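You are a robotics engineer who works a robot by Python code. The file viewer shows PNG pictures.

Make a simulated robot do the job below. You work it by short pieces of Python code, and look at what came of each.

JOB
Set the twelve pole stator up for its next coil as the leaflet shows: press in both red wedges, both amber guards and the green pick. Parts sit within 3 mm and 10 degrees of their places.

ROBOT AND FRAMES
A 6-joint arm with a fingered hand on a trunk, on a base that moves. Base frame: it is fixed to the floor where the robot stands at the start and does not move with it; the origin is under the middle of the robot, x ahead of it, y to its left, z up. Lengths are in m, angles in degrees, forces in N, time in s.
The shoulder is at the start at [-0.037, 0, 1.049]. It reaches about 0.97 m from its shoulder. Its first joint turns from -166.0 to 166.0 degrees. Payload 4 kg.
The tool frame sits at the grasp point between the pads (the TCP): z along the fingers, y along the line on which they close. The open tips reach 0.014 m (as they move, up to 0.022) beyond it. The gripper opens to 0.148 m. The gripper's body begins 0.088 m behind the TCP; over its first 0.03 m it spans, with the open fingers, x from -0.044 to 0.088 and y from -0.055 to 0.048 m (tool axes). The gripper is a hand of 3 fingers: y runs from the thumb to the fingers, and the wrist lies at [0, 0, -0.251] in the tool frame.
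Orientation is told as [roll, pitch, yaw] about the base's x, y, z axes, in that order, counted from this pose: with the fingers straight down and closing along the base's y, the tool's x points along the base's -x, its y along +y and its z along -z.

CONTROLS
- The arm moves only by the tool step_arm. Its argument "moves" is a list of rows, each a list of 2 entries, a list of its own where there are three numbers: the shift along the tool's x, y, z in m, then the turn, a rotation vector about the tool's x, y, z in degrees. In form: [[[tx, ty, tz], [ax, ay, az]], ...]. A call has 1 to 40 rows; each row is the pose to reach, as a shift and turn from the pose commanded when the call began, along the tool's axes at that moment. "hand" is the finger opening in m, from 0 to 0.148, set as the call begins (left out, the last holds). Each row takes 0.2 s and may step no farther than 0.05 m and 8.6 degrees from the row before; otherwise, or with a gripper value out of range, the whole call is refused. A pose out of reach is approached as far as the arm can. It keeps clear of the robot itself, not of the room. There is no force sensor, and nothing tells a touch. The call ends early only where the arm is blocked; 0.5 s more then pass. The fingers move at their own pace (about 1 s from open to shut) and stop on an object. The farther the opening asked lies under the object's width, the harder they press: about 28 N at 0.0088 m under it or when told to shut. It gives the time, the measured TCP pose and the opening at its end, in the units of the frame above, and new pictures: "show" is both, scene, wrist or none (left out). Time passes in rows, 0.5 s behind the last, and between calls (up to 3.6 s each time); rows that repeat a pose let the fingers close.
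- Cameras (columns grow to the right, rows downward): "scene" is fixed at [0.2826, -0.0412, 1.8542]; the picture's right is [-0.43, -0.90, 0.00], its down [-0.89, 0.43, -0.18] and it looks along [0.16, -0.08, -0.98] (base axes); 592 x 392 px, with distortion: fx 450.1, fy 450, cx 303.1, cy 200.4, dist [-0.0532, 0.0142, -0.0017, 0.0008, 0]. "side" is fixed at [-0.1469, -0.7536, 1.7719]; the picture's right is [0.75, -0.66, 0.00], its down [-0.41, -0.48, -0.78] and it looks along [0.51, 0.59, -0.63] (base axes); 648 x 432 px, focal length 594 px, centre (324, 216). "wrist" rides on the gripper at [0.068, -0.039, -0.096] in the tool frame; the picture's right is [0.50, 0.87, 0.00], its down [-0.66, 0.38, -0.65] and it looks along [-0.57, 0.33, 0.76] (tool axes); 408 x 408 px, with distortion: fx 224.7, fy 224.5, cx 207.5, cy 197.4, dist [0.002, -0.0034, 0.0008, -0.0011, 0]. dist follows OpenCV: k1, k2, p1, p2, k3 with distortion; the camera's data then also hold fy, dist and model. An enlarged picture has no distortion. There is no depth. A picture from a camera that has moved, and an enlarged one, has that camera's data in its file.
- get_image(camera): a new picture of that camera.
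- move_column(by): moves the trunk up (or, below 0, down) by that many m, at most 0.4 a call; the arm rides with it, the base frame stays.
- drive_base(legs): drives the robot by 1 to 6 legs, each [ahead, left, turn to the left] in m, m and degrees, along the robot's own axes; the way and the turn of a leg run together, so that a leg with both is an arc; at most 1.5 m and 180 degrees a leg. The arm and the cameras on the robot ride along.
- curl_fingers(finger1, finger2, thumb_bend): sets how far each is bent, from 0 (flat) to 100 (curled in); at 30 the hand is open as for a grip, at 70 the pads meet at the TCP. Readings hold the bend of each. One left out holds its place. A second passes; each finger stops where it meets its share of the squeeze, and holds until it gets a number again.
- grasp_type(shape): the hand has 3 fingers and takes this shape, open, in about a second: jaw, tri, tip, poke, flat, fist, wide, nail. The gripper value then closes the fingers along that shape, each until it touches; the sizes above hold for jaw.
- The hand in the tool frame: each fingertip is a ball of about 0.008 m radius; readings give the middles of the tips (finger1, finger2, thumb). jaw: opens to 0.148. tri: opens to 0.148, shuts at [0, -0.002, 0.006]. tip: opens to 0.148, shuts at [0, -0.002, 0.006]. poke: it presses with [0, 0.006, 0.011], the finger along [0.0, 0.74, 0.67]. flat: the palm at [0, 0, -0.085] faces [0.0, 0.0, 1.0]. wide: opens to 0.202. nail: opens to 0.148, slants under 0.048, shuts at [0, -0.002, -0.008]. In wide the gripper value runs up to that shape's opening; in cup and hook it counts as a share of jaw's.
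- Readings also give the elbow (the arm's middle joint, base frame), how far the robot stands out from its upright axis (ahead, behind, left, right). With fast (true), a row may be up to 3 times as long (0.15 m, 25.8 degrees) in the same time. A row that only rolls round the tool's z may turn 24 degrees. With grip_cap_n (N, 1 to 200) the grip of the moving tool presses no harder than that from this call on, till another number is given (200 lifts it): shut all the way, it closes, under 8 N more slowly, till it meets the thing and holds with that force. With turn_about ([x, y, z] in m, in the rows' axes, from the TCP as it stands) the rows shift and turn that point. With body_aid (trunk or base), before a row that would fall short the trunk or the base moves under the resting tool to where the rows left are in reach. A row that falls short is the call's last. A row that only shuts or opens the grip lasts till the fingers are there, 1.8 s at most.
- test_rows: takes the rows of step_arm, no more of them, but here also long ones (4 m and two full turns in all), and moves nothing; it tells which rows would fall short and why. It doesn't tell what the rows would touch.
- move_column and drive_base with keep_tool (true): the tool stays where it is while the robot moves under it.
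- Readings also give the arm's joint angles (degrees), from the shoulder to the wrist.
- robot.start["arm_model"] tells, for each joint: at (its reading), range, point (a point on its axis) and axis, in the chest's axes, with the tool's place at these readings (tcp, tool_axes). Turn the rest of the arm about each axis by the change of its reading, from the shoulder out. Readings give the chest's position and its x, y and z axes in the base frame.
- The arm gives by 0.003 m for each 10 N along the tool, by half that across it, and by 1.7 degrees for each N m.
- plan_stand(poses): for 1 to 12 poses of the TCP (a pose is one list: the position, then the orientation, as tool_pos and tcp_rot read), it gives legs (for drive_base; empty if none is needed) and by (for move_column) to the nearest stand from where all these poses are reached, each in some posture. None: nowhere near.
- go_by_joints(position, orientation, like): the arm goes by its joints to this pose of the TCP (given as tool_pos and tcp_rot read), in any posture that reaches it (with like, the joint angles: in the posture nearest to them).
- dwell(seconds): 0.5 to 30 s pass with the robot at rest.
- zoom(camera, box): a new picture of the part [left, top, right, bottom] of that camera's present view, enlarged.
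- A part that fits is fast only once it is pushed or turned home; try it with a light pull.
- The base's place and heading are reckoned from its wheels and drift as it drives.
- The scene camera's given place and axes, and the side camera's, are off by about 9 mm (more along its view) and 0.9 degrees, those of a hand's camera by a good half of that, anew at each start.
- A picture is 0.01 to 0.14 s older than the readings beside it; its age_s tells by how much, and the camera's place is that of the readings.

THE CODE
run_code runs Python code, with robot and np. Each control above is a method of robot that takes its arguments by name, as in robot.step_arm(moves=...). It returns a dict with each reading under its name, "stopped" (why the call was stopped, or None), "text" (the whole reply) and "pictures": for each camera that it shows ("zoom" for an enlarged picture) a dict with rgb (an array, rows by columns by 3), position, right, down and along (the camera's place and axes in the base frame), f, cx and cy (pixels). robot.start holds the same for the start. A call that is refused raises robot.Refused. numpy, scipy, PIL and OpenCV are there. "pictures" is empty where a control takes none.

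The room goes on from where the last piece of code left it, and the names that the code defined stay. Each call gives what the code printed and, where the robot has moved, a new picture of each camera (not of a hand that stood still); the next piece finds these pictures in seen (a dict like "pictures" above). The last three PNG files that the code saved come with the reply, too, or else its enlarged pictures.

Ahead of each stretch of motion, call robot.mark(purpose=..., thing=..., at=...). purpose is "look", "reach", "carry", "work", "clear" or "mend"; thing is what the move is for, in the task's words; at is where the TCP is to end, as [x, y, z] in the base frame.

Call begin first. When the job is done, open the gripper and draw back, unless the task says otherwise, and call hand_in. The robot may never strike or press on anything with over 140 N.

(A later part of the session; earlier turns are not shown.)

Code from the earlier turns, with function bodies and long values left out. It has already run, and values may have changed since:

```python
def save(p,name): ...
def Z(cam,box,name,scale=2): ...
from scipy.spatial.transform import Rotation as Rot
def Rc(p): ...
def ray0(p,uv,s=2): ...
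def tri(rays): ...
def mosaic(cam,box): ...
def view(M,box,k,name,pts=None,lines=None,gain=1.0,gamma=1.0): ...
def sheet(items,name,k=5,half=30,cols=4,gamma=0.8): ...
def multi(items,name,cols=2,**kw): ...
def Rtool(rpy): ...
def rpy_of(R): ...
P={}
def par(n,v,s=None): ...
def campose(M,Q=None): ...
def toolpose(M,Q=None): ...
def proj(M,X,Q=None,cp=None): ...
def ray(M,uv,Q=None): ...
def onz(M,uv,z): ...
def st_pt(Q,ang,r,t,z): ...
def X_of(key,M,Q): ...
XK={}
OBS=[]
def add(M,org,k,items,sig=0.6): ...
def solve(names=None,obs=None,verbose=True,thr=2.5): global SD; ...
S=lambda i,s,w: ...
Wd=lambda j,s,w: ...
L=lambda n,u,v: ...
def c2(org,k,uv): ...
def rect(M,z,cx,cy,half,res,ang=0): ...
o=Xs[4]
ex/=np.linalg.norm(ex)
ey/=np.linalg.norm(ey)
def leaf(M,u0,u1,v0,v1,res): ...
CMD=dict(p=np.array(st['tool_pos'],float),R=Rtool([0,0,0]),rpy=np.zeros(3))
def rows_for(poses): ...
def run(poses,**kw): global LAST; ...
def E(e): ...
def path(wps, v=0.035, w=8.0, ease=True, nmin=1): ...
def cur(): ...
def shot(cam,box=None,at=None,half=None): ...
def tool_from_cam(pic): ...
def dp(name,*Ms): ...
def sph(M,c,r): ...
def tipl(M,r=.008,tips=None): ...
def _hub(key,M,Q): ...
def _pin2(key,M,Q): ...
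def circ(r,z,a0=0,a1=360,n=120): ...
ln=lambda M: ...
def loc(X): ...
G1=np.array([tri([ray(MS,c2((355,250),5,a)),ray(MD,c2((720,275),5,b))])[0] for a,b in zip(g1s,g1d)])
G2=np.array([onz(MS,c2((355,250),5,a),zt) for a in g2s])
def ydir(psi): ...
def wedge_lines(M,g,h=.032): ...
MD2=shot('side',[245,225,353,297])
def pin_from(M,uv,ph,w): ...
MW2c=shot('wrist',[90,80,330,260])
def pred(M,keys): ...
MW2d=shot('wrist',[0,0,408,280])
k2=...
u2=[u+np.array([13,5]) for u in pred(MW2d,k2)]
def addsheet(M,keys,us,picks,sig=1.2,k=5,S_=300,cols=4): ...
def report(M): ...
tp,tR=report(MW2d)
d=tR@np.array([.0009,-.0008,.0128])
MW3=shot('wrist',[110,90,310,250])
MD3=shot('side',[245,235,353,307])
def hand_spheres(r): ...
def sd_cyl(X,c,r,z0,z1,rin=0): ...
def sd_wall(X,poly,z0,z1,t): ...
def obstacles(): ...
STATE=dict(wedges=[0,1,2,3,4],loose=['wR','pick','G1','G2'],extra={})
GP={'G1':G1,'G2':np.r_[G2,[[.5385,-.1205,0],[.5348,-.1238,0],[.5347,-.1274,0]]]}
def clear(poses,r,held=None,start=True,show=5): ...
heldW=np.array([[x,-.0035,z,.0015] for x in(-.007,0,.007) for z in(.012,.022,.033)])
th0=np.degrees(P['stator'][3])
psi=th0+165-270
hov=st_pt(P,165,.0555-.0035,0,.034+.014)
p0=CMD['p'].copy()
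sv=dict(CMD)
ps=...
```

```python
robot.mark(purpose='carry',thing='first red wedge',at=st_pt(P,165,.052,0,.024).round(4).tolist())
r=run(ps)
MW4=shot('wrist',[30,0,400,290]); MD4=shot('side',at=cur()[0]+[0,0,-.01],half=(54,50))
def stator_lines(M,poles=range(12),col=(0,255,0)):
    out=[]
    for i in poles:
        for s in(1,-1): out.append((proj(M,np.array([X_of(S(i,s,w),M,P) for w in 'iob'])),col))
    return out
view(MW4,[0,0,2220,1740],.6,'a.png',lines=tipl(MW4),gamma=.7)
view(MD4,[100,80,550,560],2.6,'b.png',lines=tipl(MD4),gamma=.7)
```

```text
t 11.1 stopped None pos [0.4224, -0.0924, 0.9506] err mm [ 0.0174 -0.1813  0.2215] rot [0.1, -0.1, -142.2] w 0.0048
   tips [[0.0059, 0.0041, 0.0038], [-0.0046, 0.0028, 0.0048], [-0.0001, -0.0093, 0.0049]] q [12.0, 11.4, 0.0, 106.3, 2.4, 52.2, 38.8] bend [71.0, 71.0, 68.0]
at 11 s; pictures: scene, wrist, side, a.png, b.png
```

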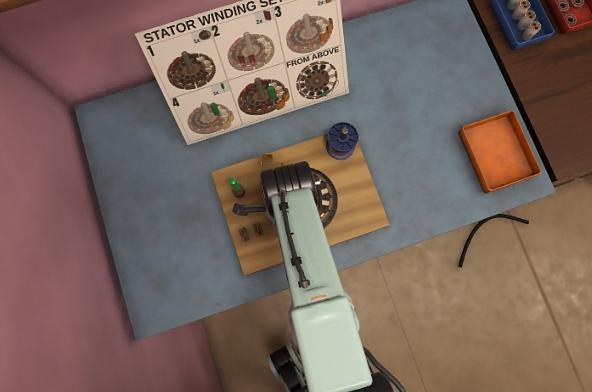

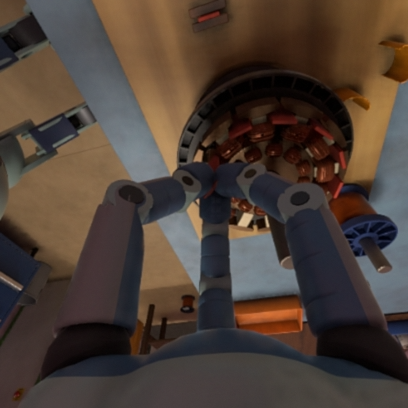

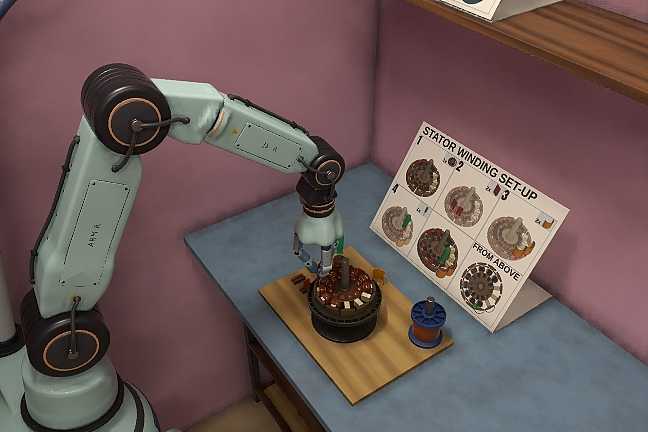

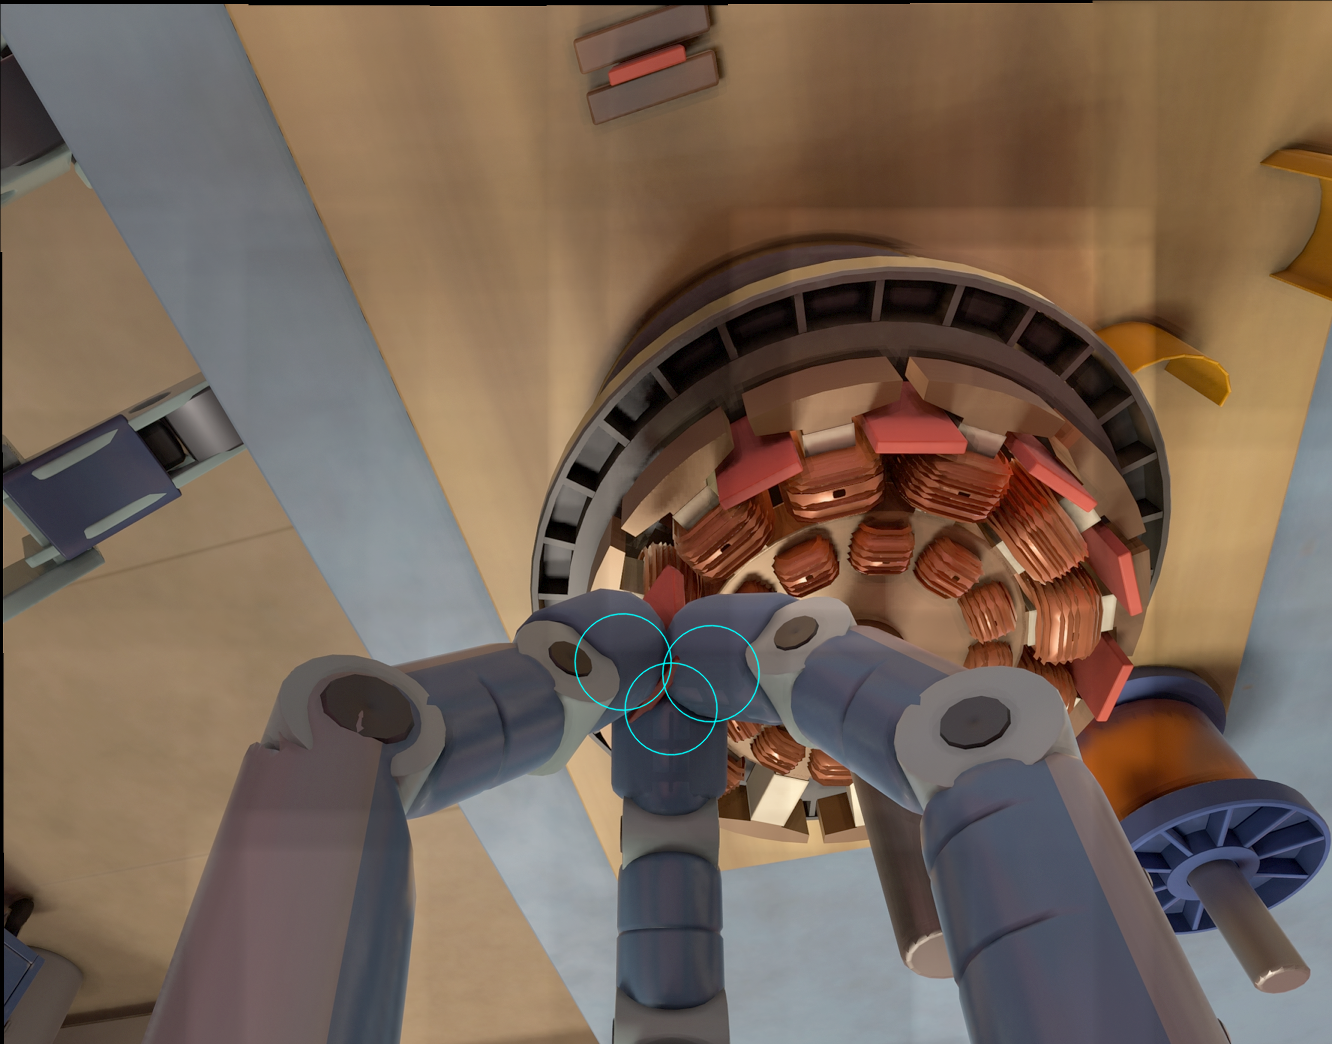

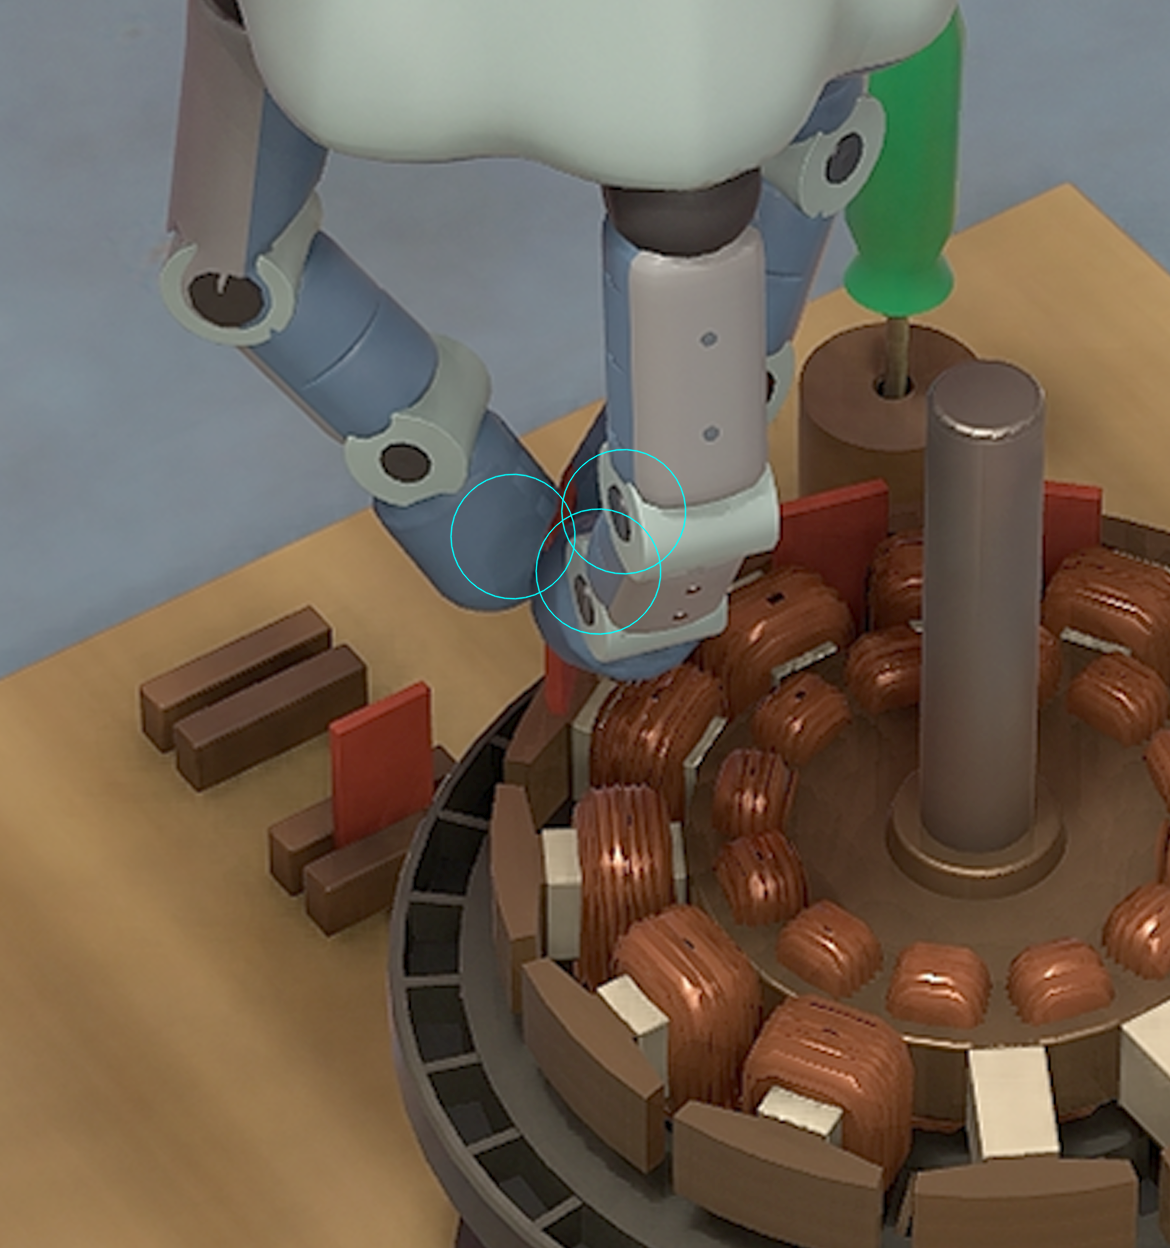

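```python
k4=[S(5,1,'o'),S(5,1,'i'),S(5,-1,'o'),S(5,-1,'b'),S(4,1,'o'),S(4,1,'b'),S(4,-1,'o'),S(4,-1,'b'),S(3,1,'o'),S(3,1,'b'),Wd(4,1,'i'),Wd(4,-1,'i'),Wd(3,1,'i'),Wd(3,-1,'i'),Wd(0,-1,'i'),L('wR',-1,-1),L('wR',1,1),('free','spool'),Wd(1,-1,'i'),S(9,1,'o')]
u4=pred(MW4,k4); sheet([(MW4,u) for u in u4],'a.png',k=5,half=30,gamma=.7)
view(MW4,[980,880,1240,1260],3.2,'b.png',gamma=.6)
view(MD4,[270,230,370,390],8,'c.png',gamma=.6)
```

```text
at 11 s; pictures: a.png, b.png, c.png
```

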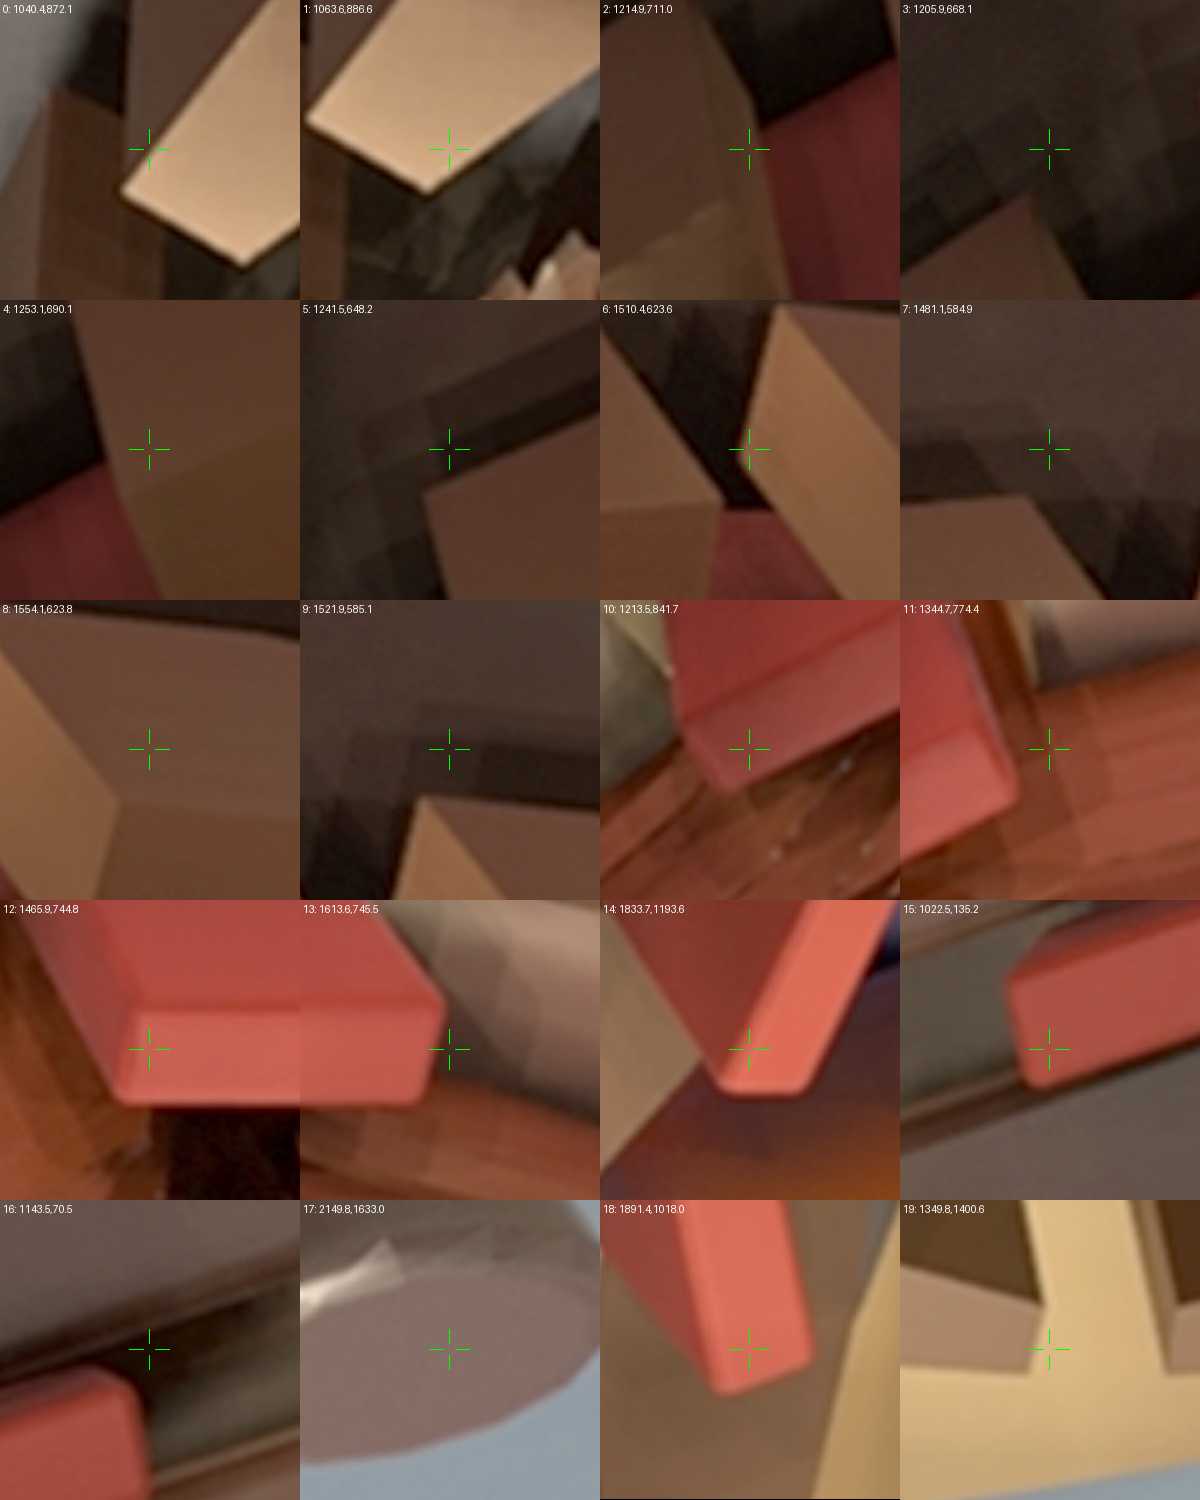

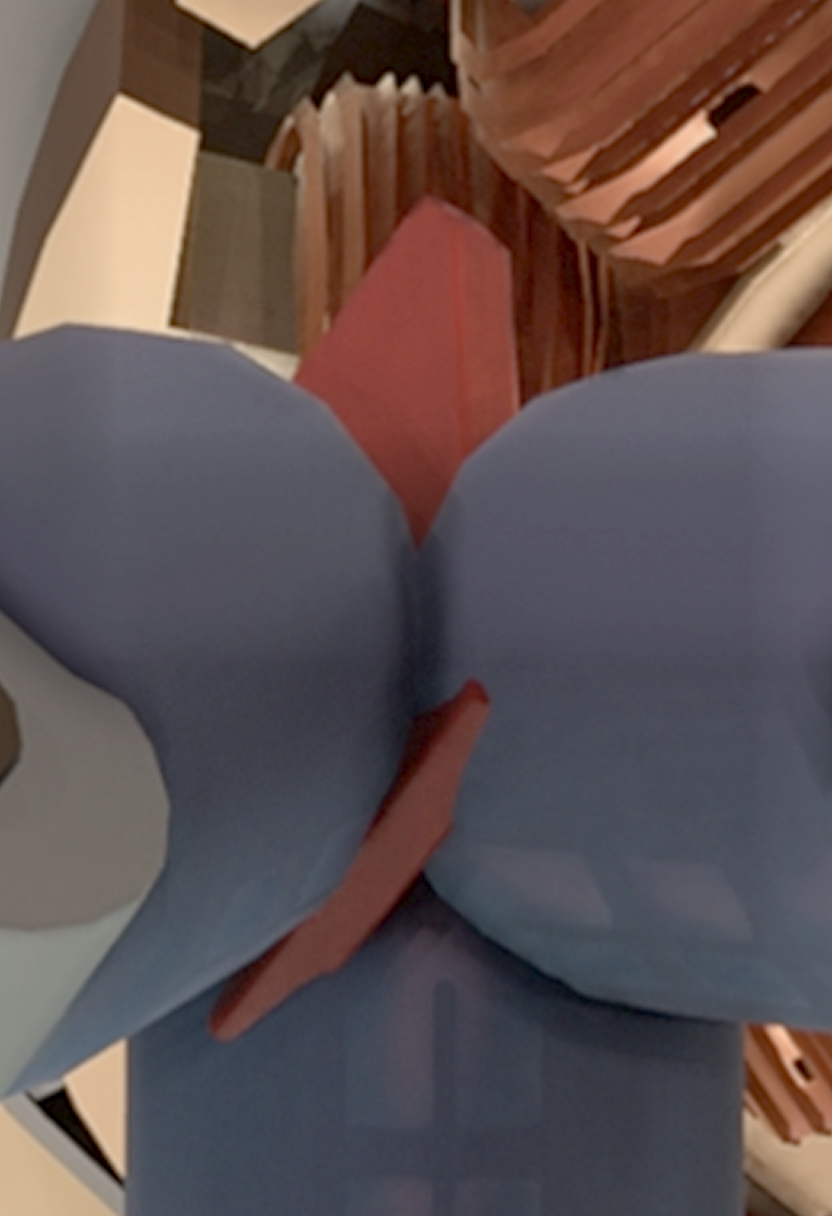

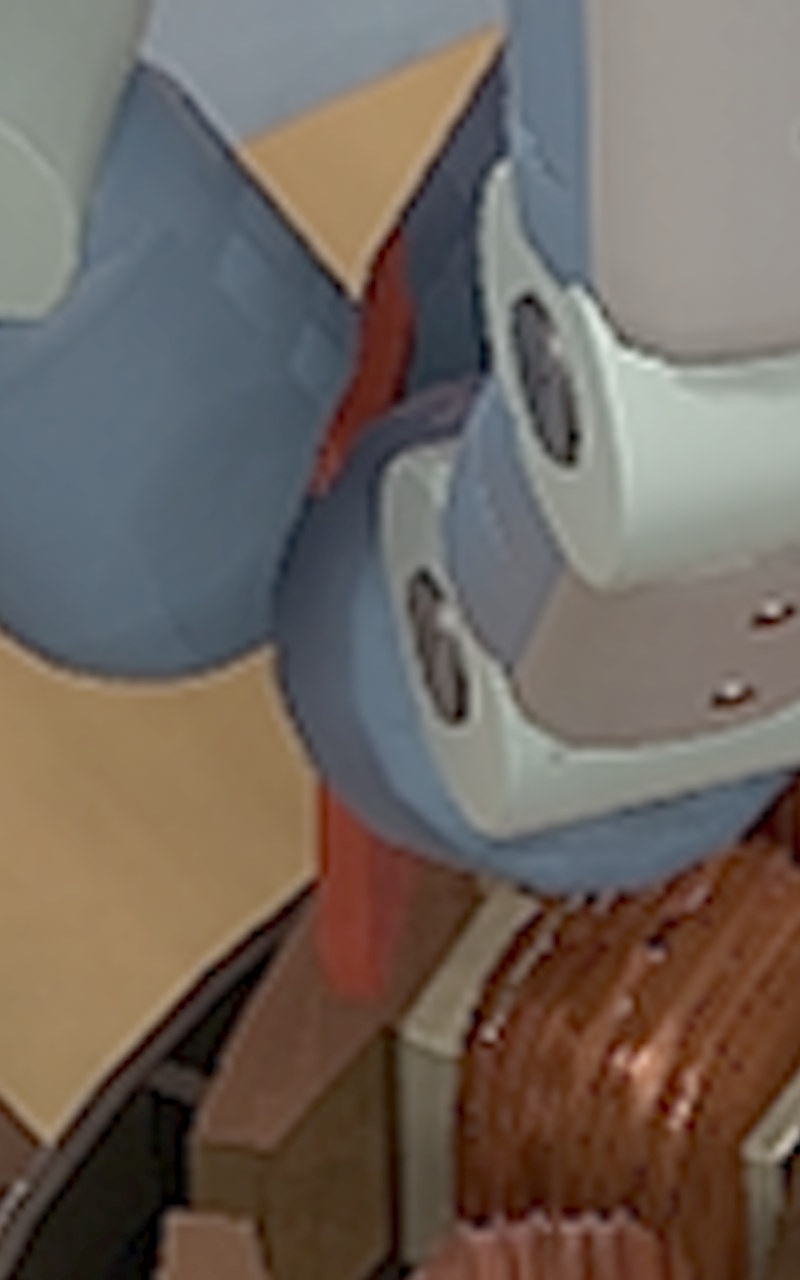

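```python
dp('dp4',MW4,MD4)
addsheet(MW4,k4,u4,[(120,191),(428,195),(723,201,2),(1031,195),(122,497,2),(423,494),(723,502),(1030,494),(119,800),(421,793),(721,798,2),(1021,797,2),(113,1106,2),(422,1105,2),(721,1096,2),(1027,1094,2),(130,1372,3),None,(718,1400,2),(1030,1375)])
def _hw(key,M,Q):
    _,n,u,v,lv=key; g=Q[n]; W=Q['wedge']; sh=Q['wsh']
    x=np.array([u*(W[2]-(sh[0] if lv==2 else 0)),v*W[1]/2,[0,sh[2]-sh[1],sh[2]][lv]])
    tp,tR=toolpose(M,Q); return tp+tR@(g[:3]+Rot.from_rotvec(g[3:]).as_matrix()@x)
XK['hw']=_hw; par('wsh',[.0025,.005,.032],[.002,.002,.0004]); par('h1',[0,-.0035,.002,0,0,0],[.002,.002,.002,.1,.1,.1])
H=lambda n,u,v,l:('hw',n,u,v,l)
add(MW4,(980,880),3.2,[(H('h1',1,-1,0),(470,676)),(H('h1',-1,-1,0),(203,1032)),(H('h1',1,1,1),(509,254)),(H('h1',1,-1,2),(428,194))],1.5)
add(MW4,(980,880),3.2,[(H('h1',1,-1,1),(456,232))],3)
add(MD4,(270,230),8,[(H('h1',-1,-1,2),(333,993)),(H('h1',-1,1,2),(380,1001))],.8)
add(MD4,(270,230),8,[(H('h1',-1,-1,1),(318,940)),(H('h1',-1,-1,0),(312,487))],1.5)
solve()
for n in ['wrist','stator','shoe','wR','wedge','wsh','h1','dp0','dp1','dp2','dp4']: print(n,P[n],SD[n])
def hw_lines(M,n):
    out=[]
    for v in(1,-1): out.append((proj(M,np.array([X_of(H(n,u,v,l),M,P) for u,l in((1,0),(1,1),(1,2),(-1,2),(-1,1),(-1,0),(1,0))])),(0,255,0) if v>0 else (0,255,255)))
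    return out
def slotc(X,ang):
    a=P['stator'][3]+np.radians(ang); d=X-P['stator'][:3]
    return np.array([d[0]*np.cos(a)+d[1]*np.sin(a),-d[0]*np.sin(a)+d[1]*np.cos(a),d[2]])*1e3
tp,tR=report(MW4)
for u,l in((1,0),(-1,0),(1,2),(-1,2)): print(u,l,slotc((X_of(H('h1',u,1,l),MW4,P)+X_of(H('h1',u,-1,l),MW4,P))/2,165))
multi([(MW4,[980,880,1240,1260],3.2,dict(lines=hw_lines(MW4,'h1'))),(MD4,[270,230,370,382],8,dict(lines=hw_lines(MD4,'h1')+stator_lines(MD4,[5,6])))],'a.png',gamma=.6)
```

```text
rms(sig) 0.6054940255623521
wrist [-0.0051  0.     -0.0094  0.0107 -0.0023 -0.006 ] [0.0004 0.0005 0.0005 0.0014 0.0019 0.0019]
stator [ 0.4539 -0.1337  0.9022 -0.6502] [0.0006 0.0006 0.001  0.0021]
shoe [0.0585 0.0619 0.0135 0.0142 0.014 ] [0.0001 0.0001 0.     0.     0.0001]
wR [ 0.4486 -0.0171  0.8429 -0.1259] [0.0005 0.0005 0.0011 0.0053]
wedge [0.0555 0.0022 0.0079 0.0111] [0.0001 0.     0.     0.0001]
wsh [0.0019 0.0052 0.0318] [0.0003 0.0005 0.0003]
h1 [ 0.0009 -0.0035 -0.     -0.0123  0.0021  0.0004] [0.0003 0.0003 0.0008 0.0064 0.0093 0.0115]
dp0 [-0.0004  0.0004  0.0003 -0.0001 -0.0004  0.0002] [0.0006 0.0007 0.0007 0.0017 0.0016 0.0017]
dp1 [-0.0005  0.0001  0.0004  0.0002  0.0005 -0.0001] [0.0005 0.0005 0.0005 0.0017 0.0013 0.0015]
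dp2 [ 0.0001 -0.001  -0.0003 -0.0002  0.0006 -0.0001] [0.0005 0.0005 0.0005 0.002  0.0018 0.0016]
dp4 [ 0.0006  0.0002 -0.0004 -0.0008  0.0009  0.0002] [0.0006 0.0006 0.0005 0.0017 0.0018 0.0015]
true [ 0.423  -0.0922  0.9502] [   0.1034   -0.1663 -142.1869]  true-cmd mm [ 0.6069  0.0275 -0.2006] true-read [ 0.5895  0.2088 -0.4221] true-cam [ 0.2579 -1.1097  1.4585] [   0.1038   -0.0409 -142.1967]
1 0 [55.2807 -9.708  48.0305]
-1 0 [55.268   6.0937 48.0431]
1 2 [54.8298 -7.7657 16.2059]
-1 2 [54.8201  4.2013 16.2154]
at 11 s; pictures: a.png
```

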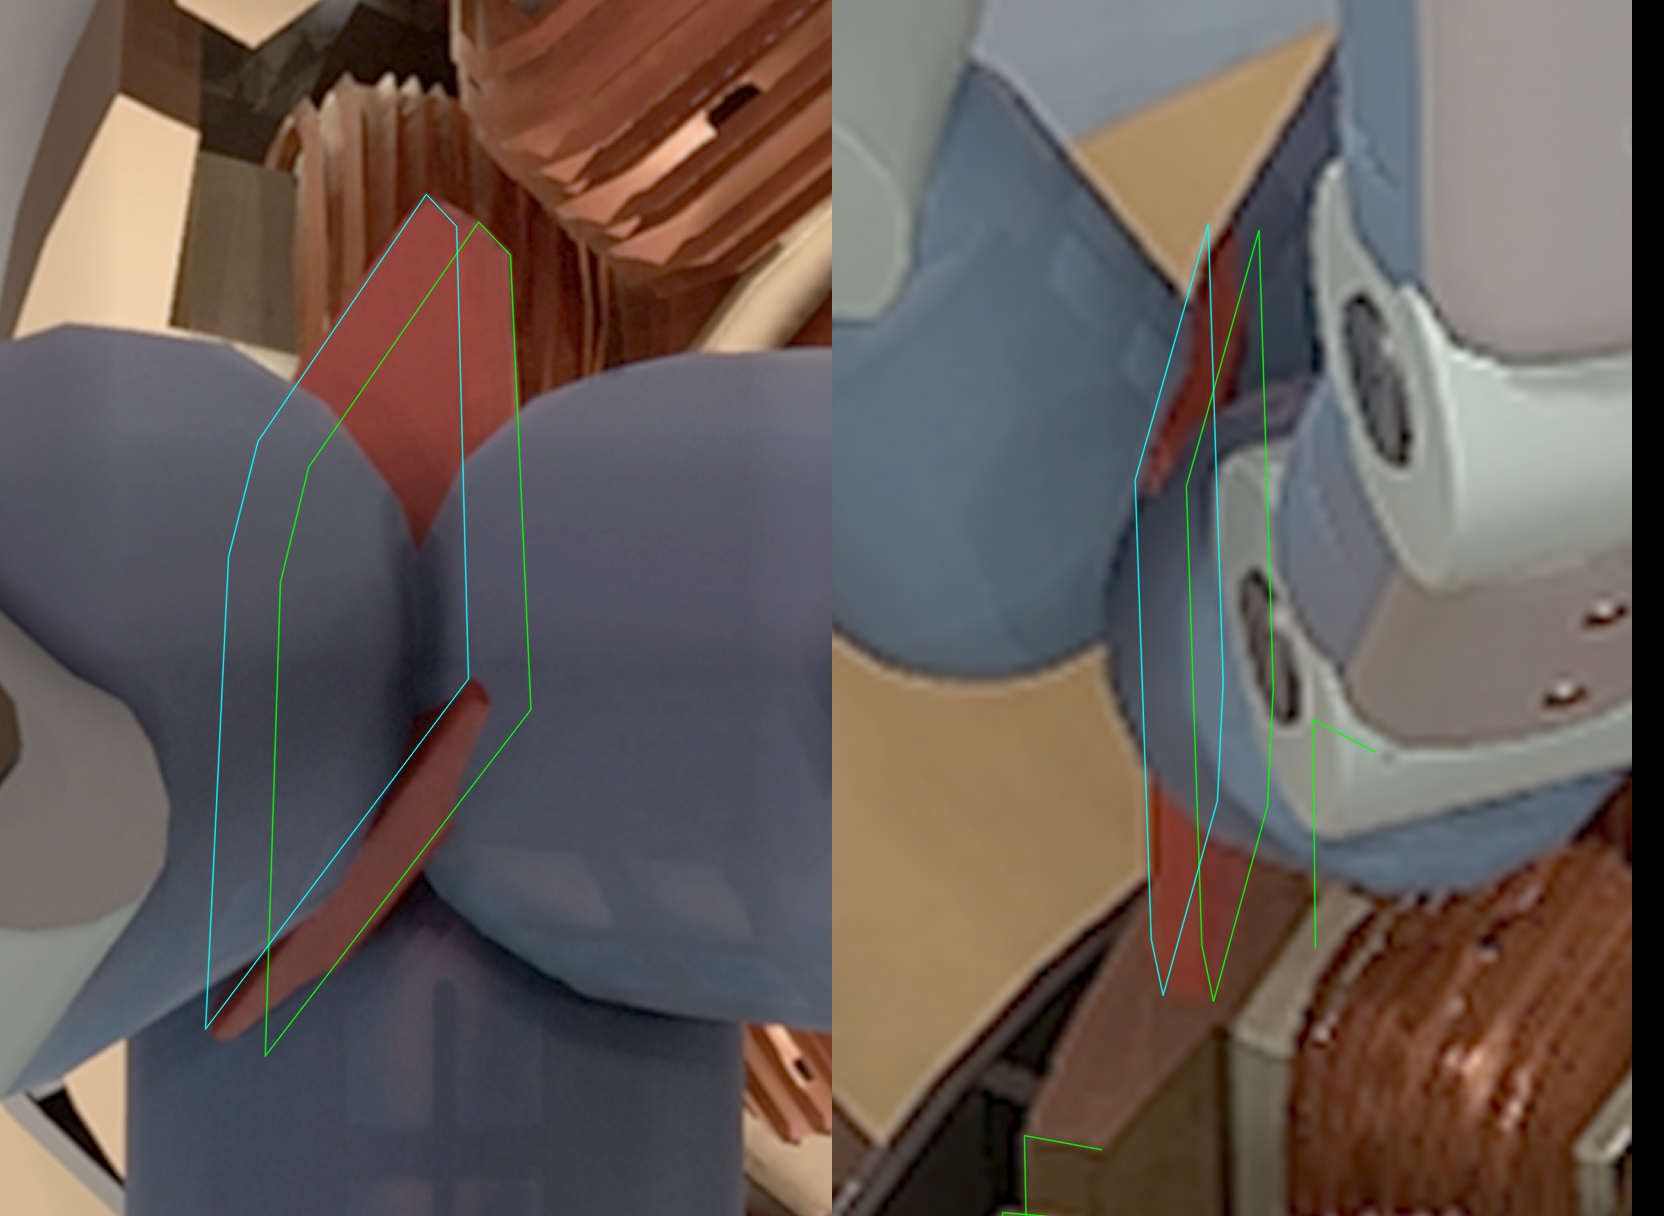

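```python
def sv3(ang,r,t,z):
    a=P['stator'][3]+np.radians(ang); return np.array([r*np.cos(a)-t*np.sin(a),r*np.sin(a)+t*np.cos(a),z])/1e3
p0=CMD['p'].copy(); e0=CMD['rpy'].copy()
r=run([(p0+sv3(165,.4,1.4,-4),e0),(p0+sv3(165,.5,1.8,-10),e0),(p0+sv3(165,.5,1.8,-14),e0),(p0+sv3(165,.5,1.8,-16),e0)])
MW5=shot('wrist',[120,60,330,240]); MD5=shot('side',at=cur()[0]+[0,0,-.01])
k5=[S(5,1,'o'),S(5,1,'i'),S(6,-1,'o'),S(6,-1,'i'),S(4,1,'b'),S(4,-1,'o'),S(4,-1,'b'),S(3,1,'b'),Wd(4,1,'i'),Wd(3,1,'i'),H('h1',1,-1,2),H('h1',1,-1,0)]
u5=pred(MW5,k5); sheet([(MW5,u) for u in u5],'a.png',k=5,half=30,gamma=.7)
def around(M,X,hx,hy=None):
    u=proj(M,X); hy=hy or hx; return [int(u[0]-hx),int(u[1]-hy),int(u[0]+hx),int(u[1]+hy)]
multi([(MW5,around(MW5,cur()[0]+[0,0,-.022],150,190),2.6,dict(lines=hw_lines(MW5,'h1'))),(MD5,around(MD5,cur()[0]+[0,0,-.022],50,62),8,dict(lines=hw_lines(MD5,'h1')))],'b.png',gamma=.6)
```

```text
t 12.2 stopped None pos [0.4203, -0.0919, 0.9337] err mm [-0.3532  1.0252 -0.6785] rot [0.1, -0.1, -142.1] w 0.0048
   tips [[0.0059, 0.0041, 0.0038], [-0.0046, 0.0028, 0.0048], [-0.0001, -0.0093, 0.0049]] q [12.1, 12.5, 0.0, 107.7, 2.5, 49.7, 38.6] bend [71.0, 71.0, 68.0]
at 12 s; pictures: scene, wrist, side, a.png, b.png
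```

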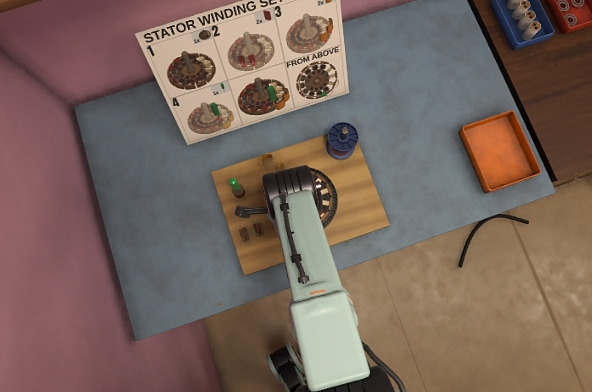

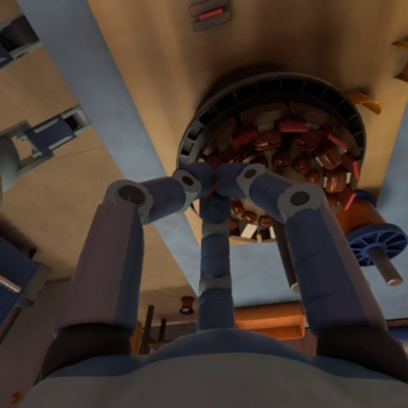

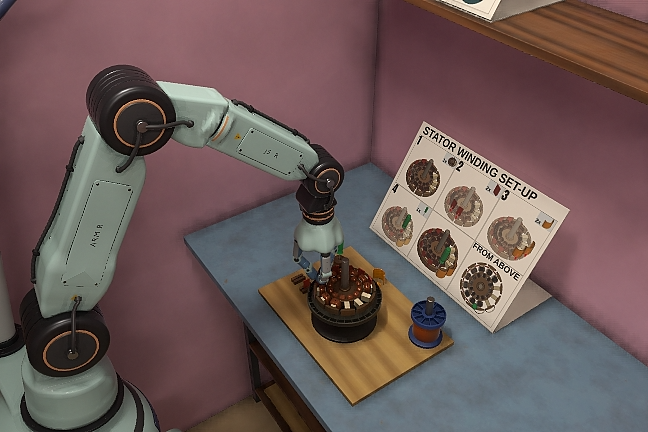

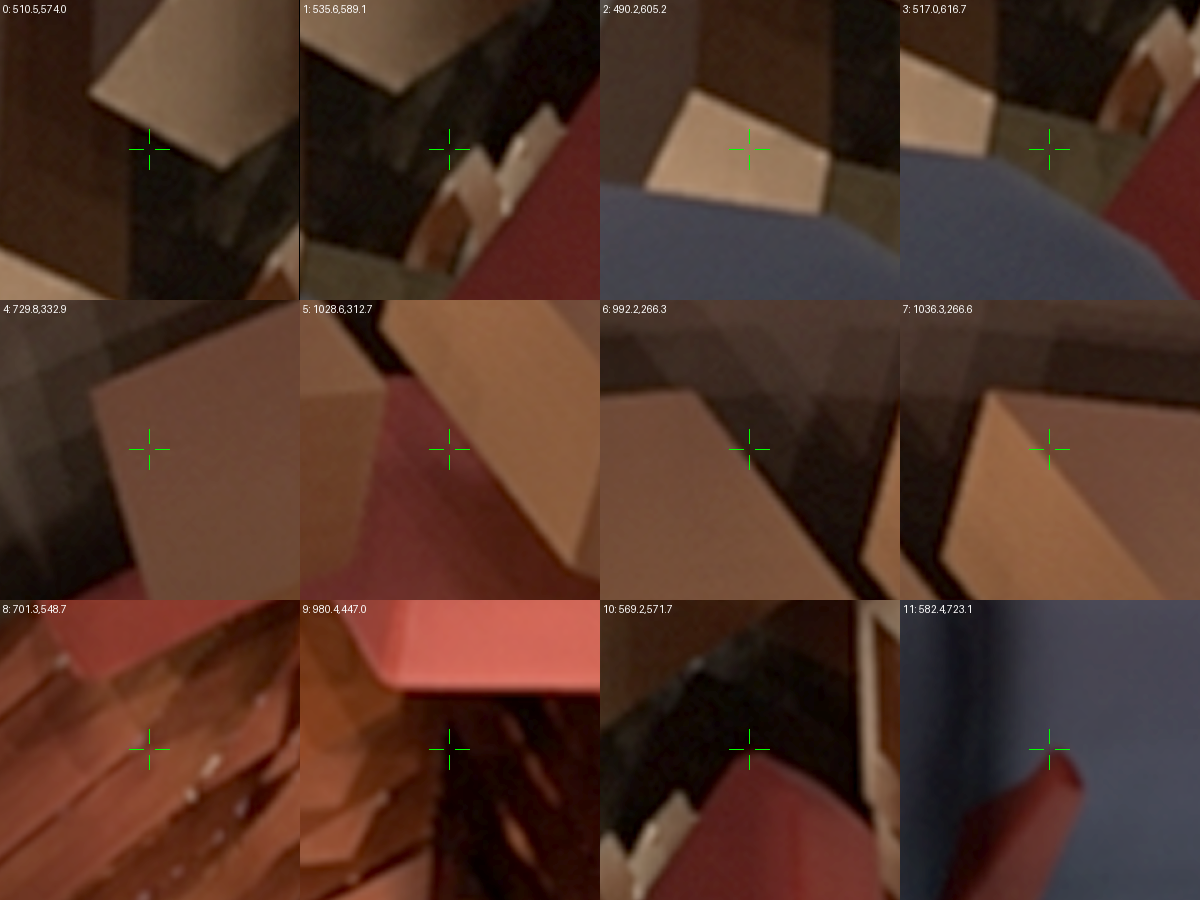

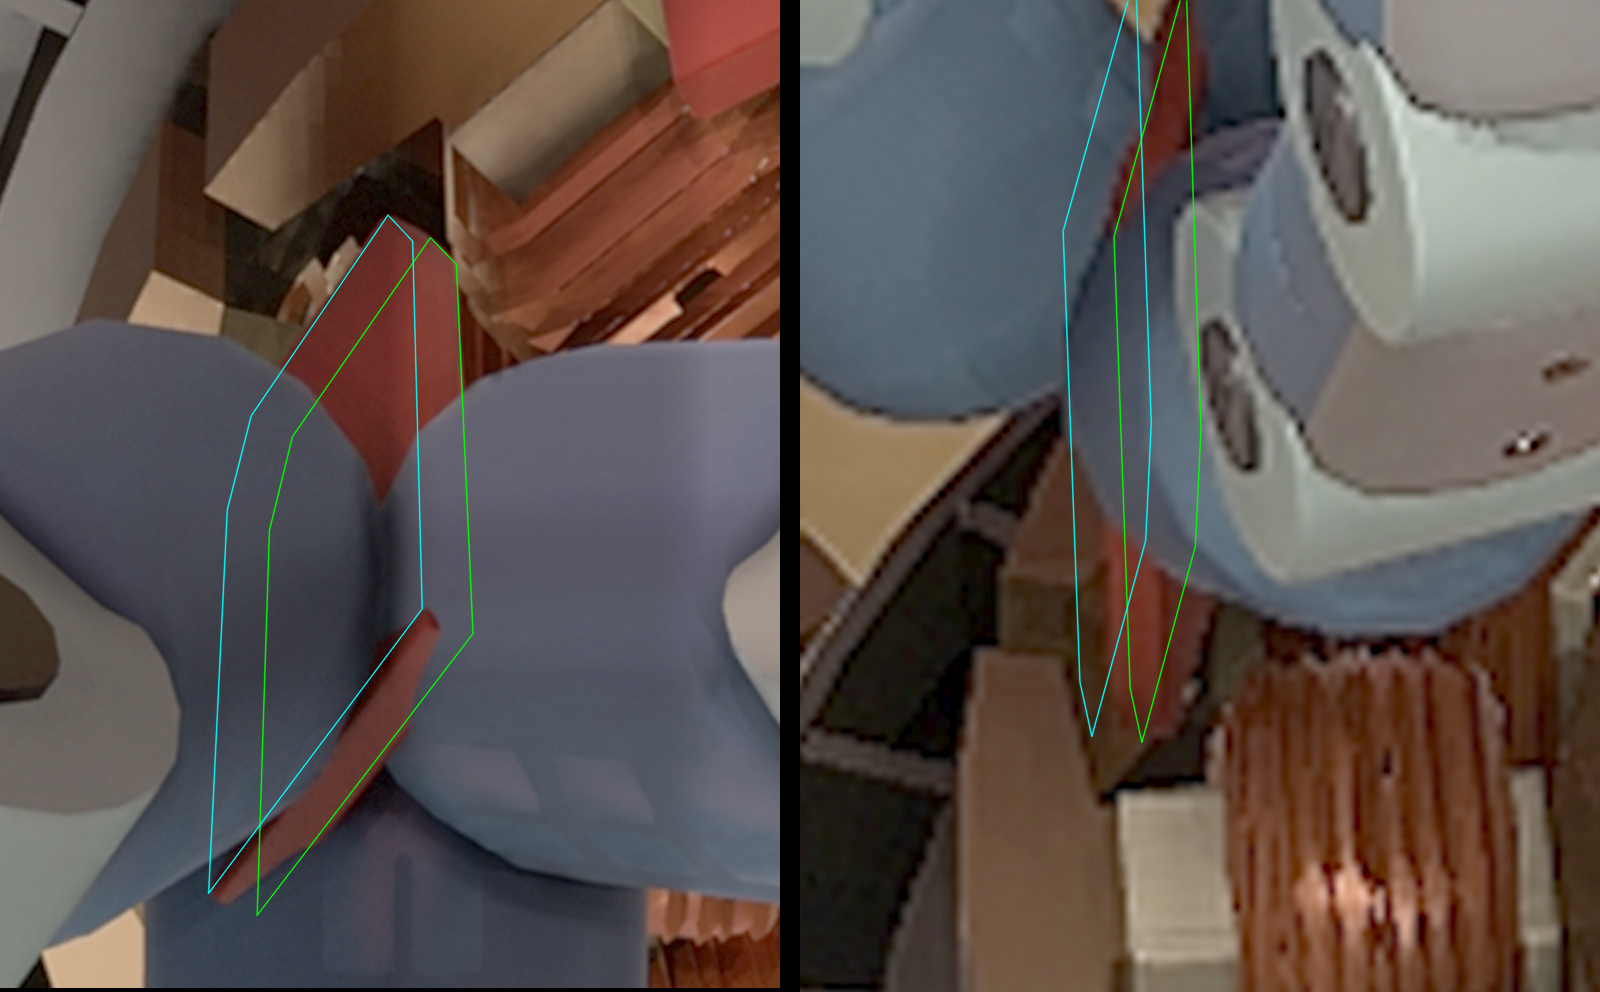

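```python
dp('dp5',MW5,MD5)
addsheet(MW5,k5,u5,[(89,93),(397,97),(693,90),(997,95),(90,390),(387,387),(693,390),(988,390),(87,682,2),(390,692,2),(749,748,1.5),(1053,747,2)])
u=around(MD5,cur()[0]+[0,0,-.022],50,62); add(MD5,u[:2],8,[(H('h1',-1,-1,2),(1118-800,735)),(H('h1',-1,1,2),(1168-800,740))],1)
solve(['dp5','h1','dp4'],[o_ for o_ in OBS if o_[0].get('dp') in('dp4','dp5')])
tp,tR=report(MW5)
for u,l in((1,0),(-1,0),(1,2),(-1,2)): print(u,l,slotc((X_of(H('h1',u,1,l),MW5,P)+X_of(H('h1',u,-1,l),MW5,P))/2,165))
```

```text
rms(sig) 0.43690307912267745
true [ 0.4211 -0.0933  0.9345] [   0.1265   -0.1028 -142.0904]  true-cmd mm [ 0.4498 -0.3617  0.1009] true-read [ 0.803  -1.3869  0.7794] true-cam [ 1.4791 -0.9527  0.3671] [   0.0769   -0.2174 -141.9959]
1 0 [55.5359 -7.5379 32.2995]
-1 0 [55.5816  8.2637 32.3039]
1 2 [55.1486 -5.6106  0.4732]
-1 2 [55.1832  6.3563  0.4765]
at 12 s; pictures: none, as the robot has not moved
```

```python
p0=CMD['p'].copy()
r=run([(p0+sv3(165,.2,-.3,-3),e0),(p0+sv3(165,.2,-.3,-6.5),e0),(p0+sv3(165,.2,-.3,-9),e0)])
OFF=tp-p0
def shot2(cam,box=None,at=None,half=None):
    M=shot(cam,box,at,half); M['read']=M['pose']; M['pose']=(CMD['p']+OFF,Rtool(CMD['rpy']+EOFF)); return M
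EOFF=rpy_of(tR)-e0
MW6=shot2('wrist',[120,60,330,240]); MD6=shot2('side',at=cur()[0]+[0,0,-.01])
multi([(MW6,around(MW6,CMD['p']+[0,0,-.018],150,190),2.6,dict(lines=hw_lines(MW6,'h1')+stator_lines(MW6,[4,5,6]))),(MD6,around(MD6,CMD['p']+[0,0,-.018],65,82),6,dict(lines=hw_lines(MD6,'h1')))],'b.png',gamma=.6)
```

```text
t 13.2 stopped None pos [0.4202, -0.0927, 0.9243] err mm [-0.568  -0.1166 -1.0785] rot [0.2, -0.1, -142.1] w 0.0048
   tips [[0.0059, 0.0041, 0.0038], [-0.0046, 0.0028, 0.0048], [-0.0001, -0.0093, 0.0049]] q [12.0, 13.3, 0.0, 108.4, 2.5, 48.2, 38.6] bend [71.0, 71.0, 68.0]
at 13 s; pictures: scene, wrist, side, b.png
```

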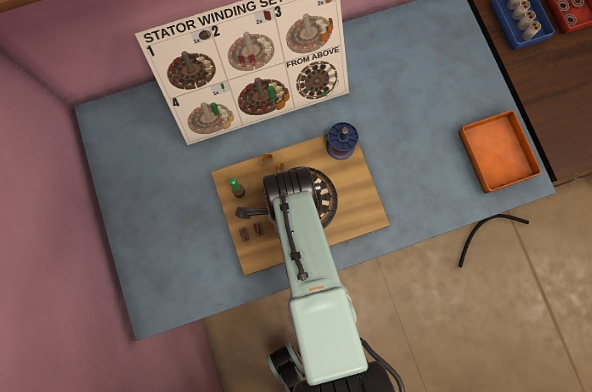

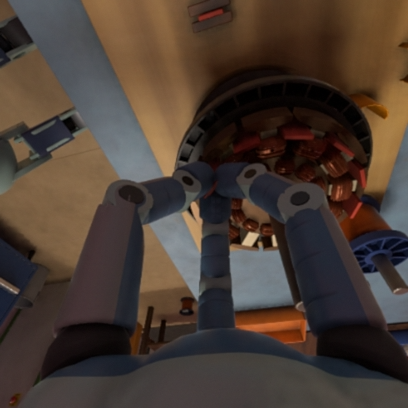

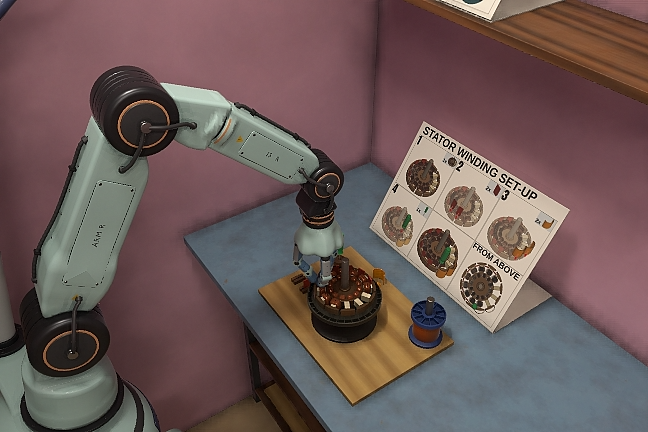

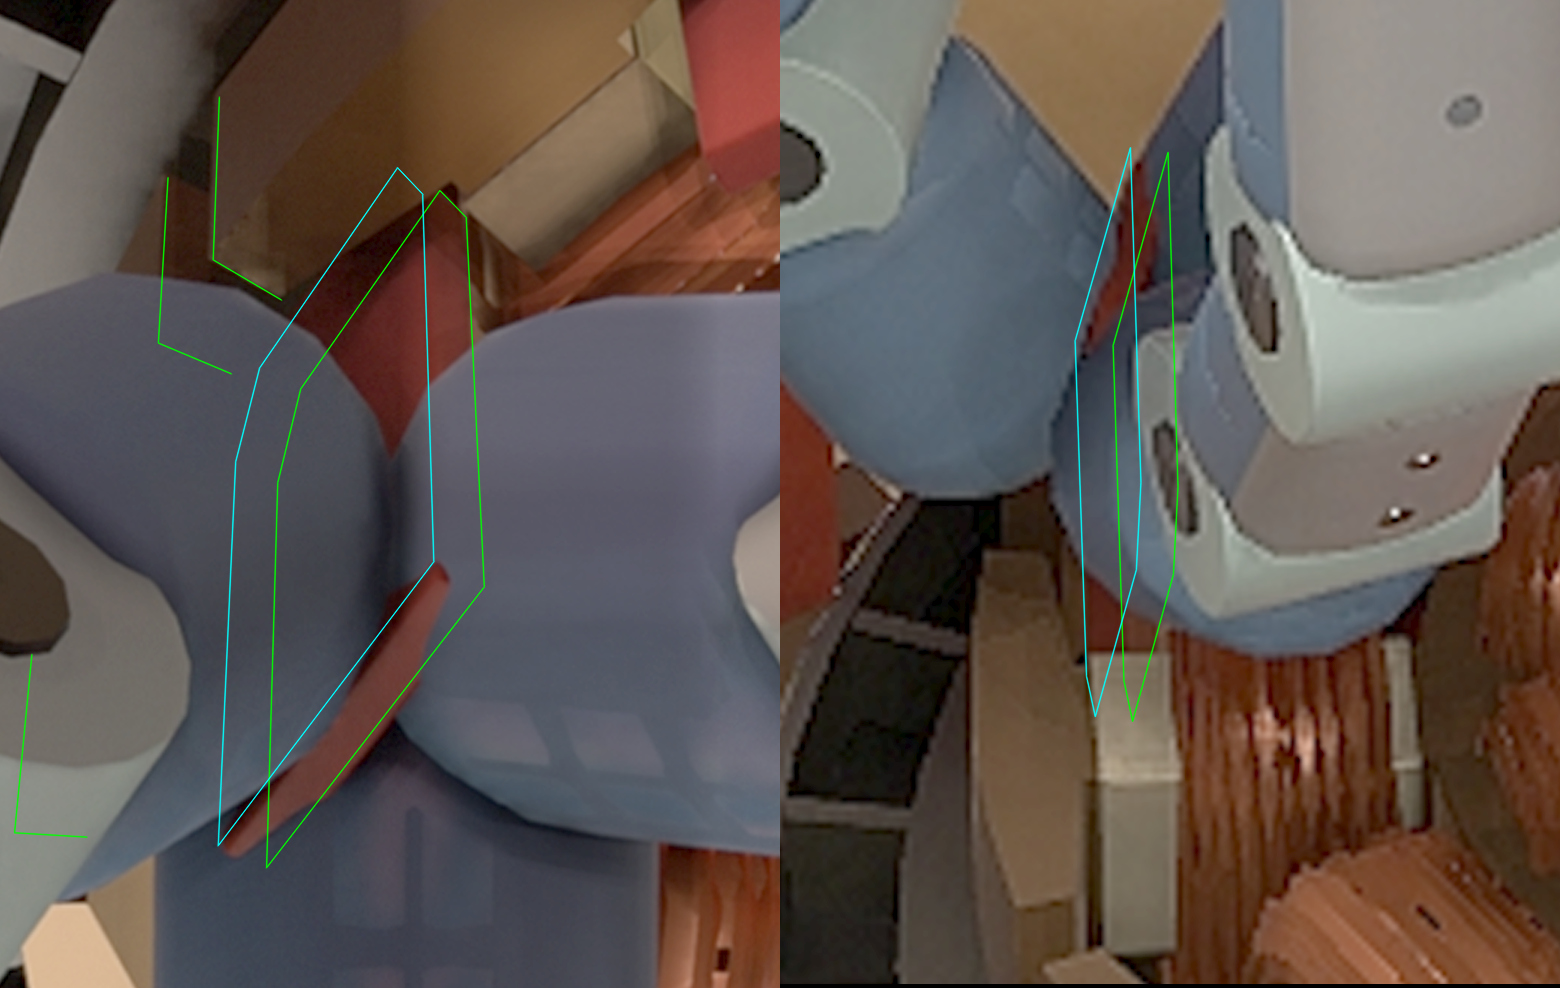

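```python
robot.mark(purpose='work',thing='first red wedge',at=st_pt(P,165,.059,0,.024).round(4).tolist())
r=run([(CMD['p'],e0)],hand=0.014)
MW7=shot2('wrist',[120,60,330,240]); MD7=shot2('side',at=cur()[0]+[0,0,-.01])
def seat_lines(M,j,z=None,col=(255,255,0)):
    X=np.array([X_of(Wd(j,s,w),M,P) for s,w in((1,'i'),(1,'o'),(-1,'o'),(-1,'i'),(1,'i'))])
    if z is not None: X[:,2]=P['stator'][2]+z
    return [(proj(M,X),col)]
multi([(MW7,around(MW7,CMD['p']+[0,0,-.010],150,190),2.6,dict(lines=seat_lines(MW7,5)+seat_lines(MW7,5,.023,(0,255,255))+seat_lines(MW7,4))),(MD7,around(MD7,CMD['p']+[0,0,-.010],65,82),6,dict(lines=seat_lines(MD7,5)+seat_lines(MD7,5,.023,(0,255,255))))],'b.png',gamma=.6)
```

```text
t 14.4 stopped None pos [0.4205, -0.0929, 0.9246] err mm [-0.268  -0.3166 -0.7785] rot [0.2, -0.1, -142.1] w 0.0143
   tips [[0.0118, 0.0064, 0.0047], [-0.0123, 0.0071, 0.0046], [0.0001, -0.0131, 0.0059]] q [12.0, 13.3, 0.0, 108.4, 2.5, 48.3, 38.6] bend [67.0, 67.0, 66.0]
at 14 s; pictures: scene, wrist, side, b.png
```

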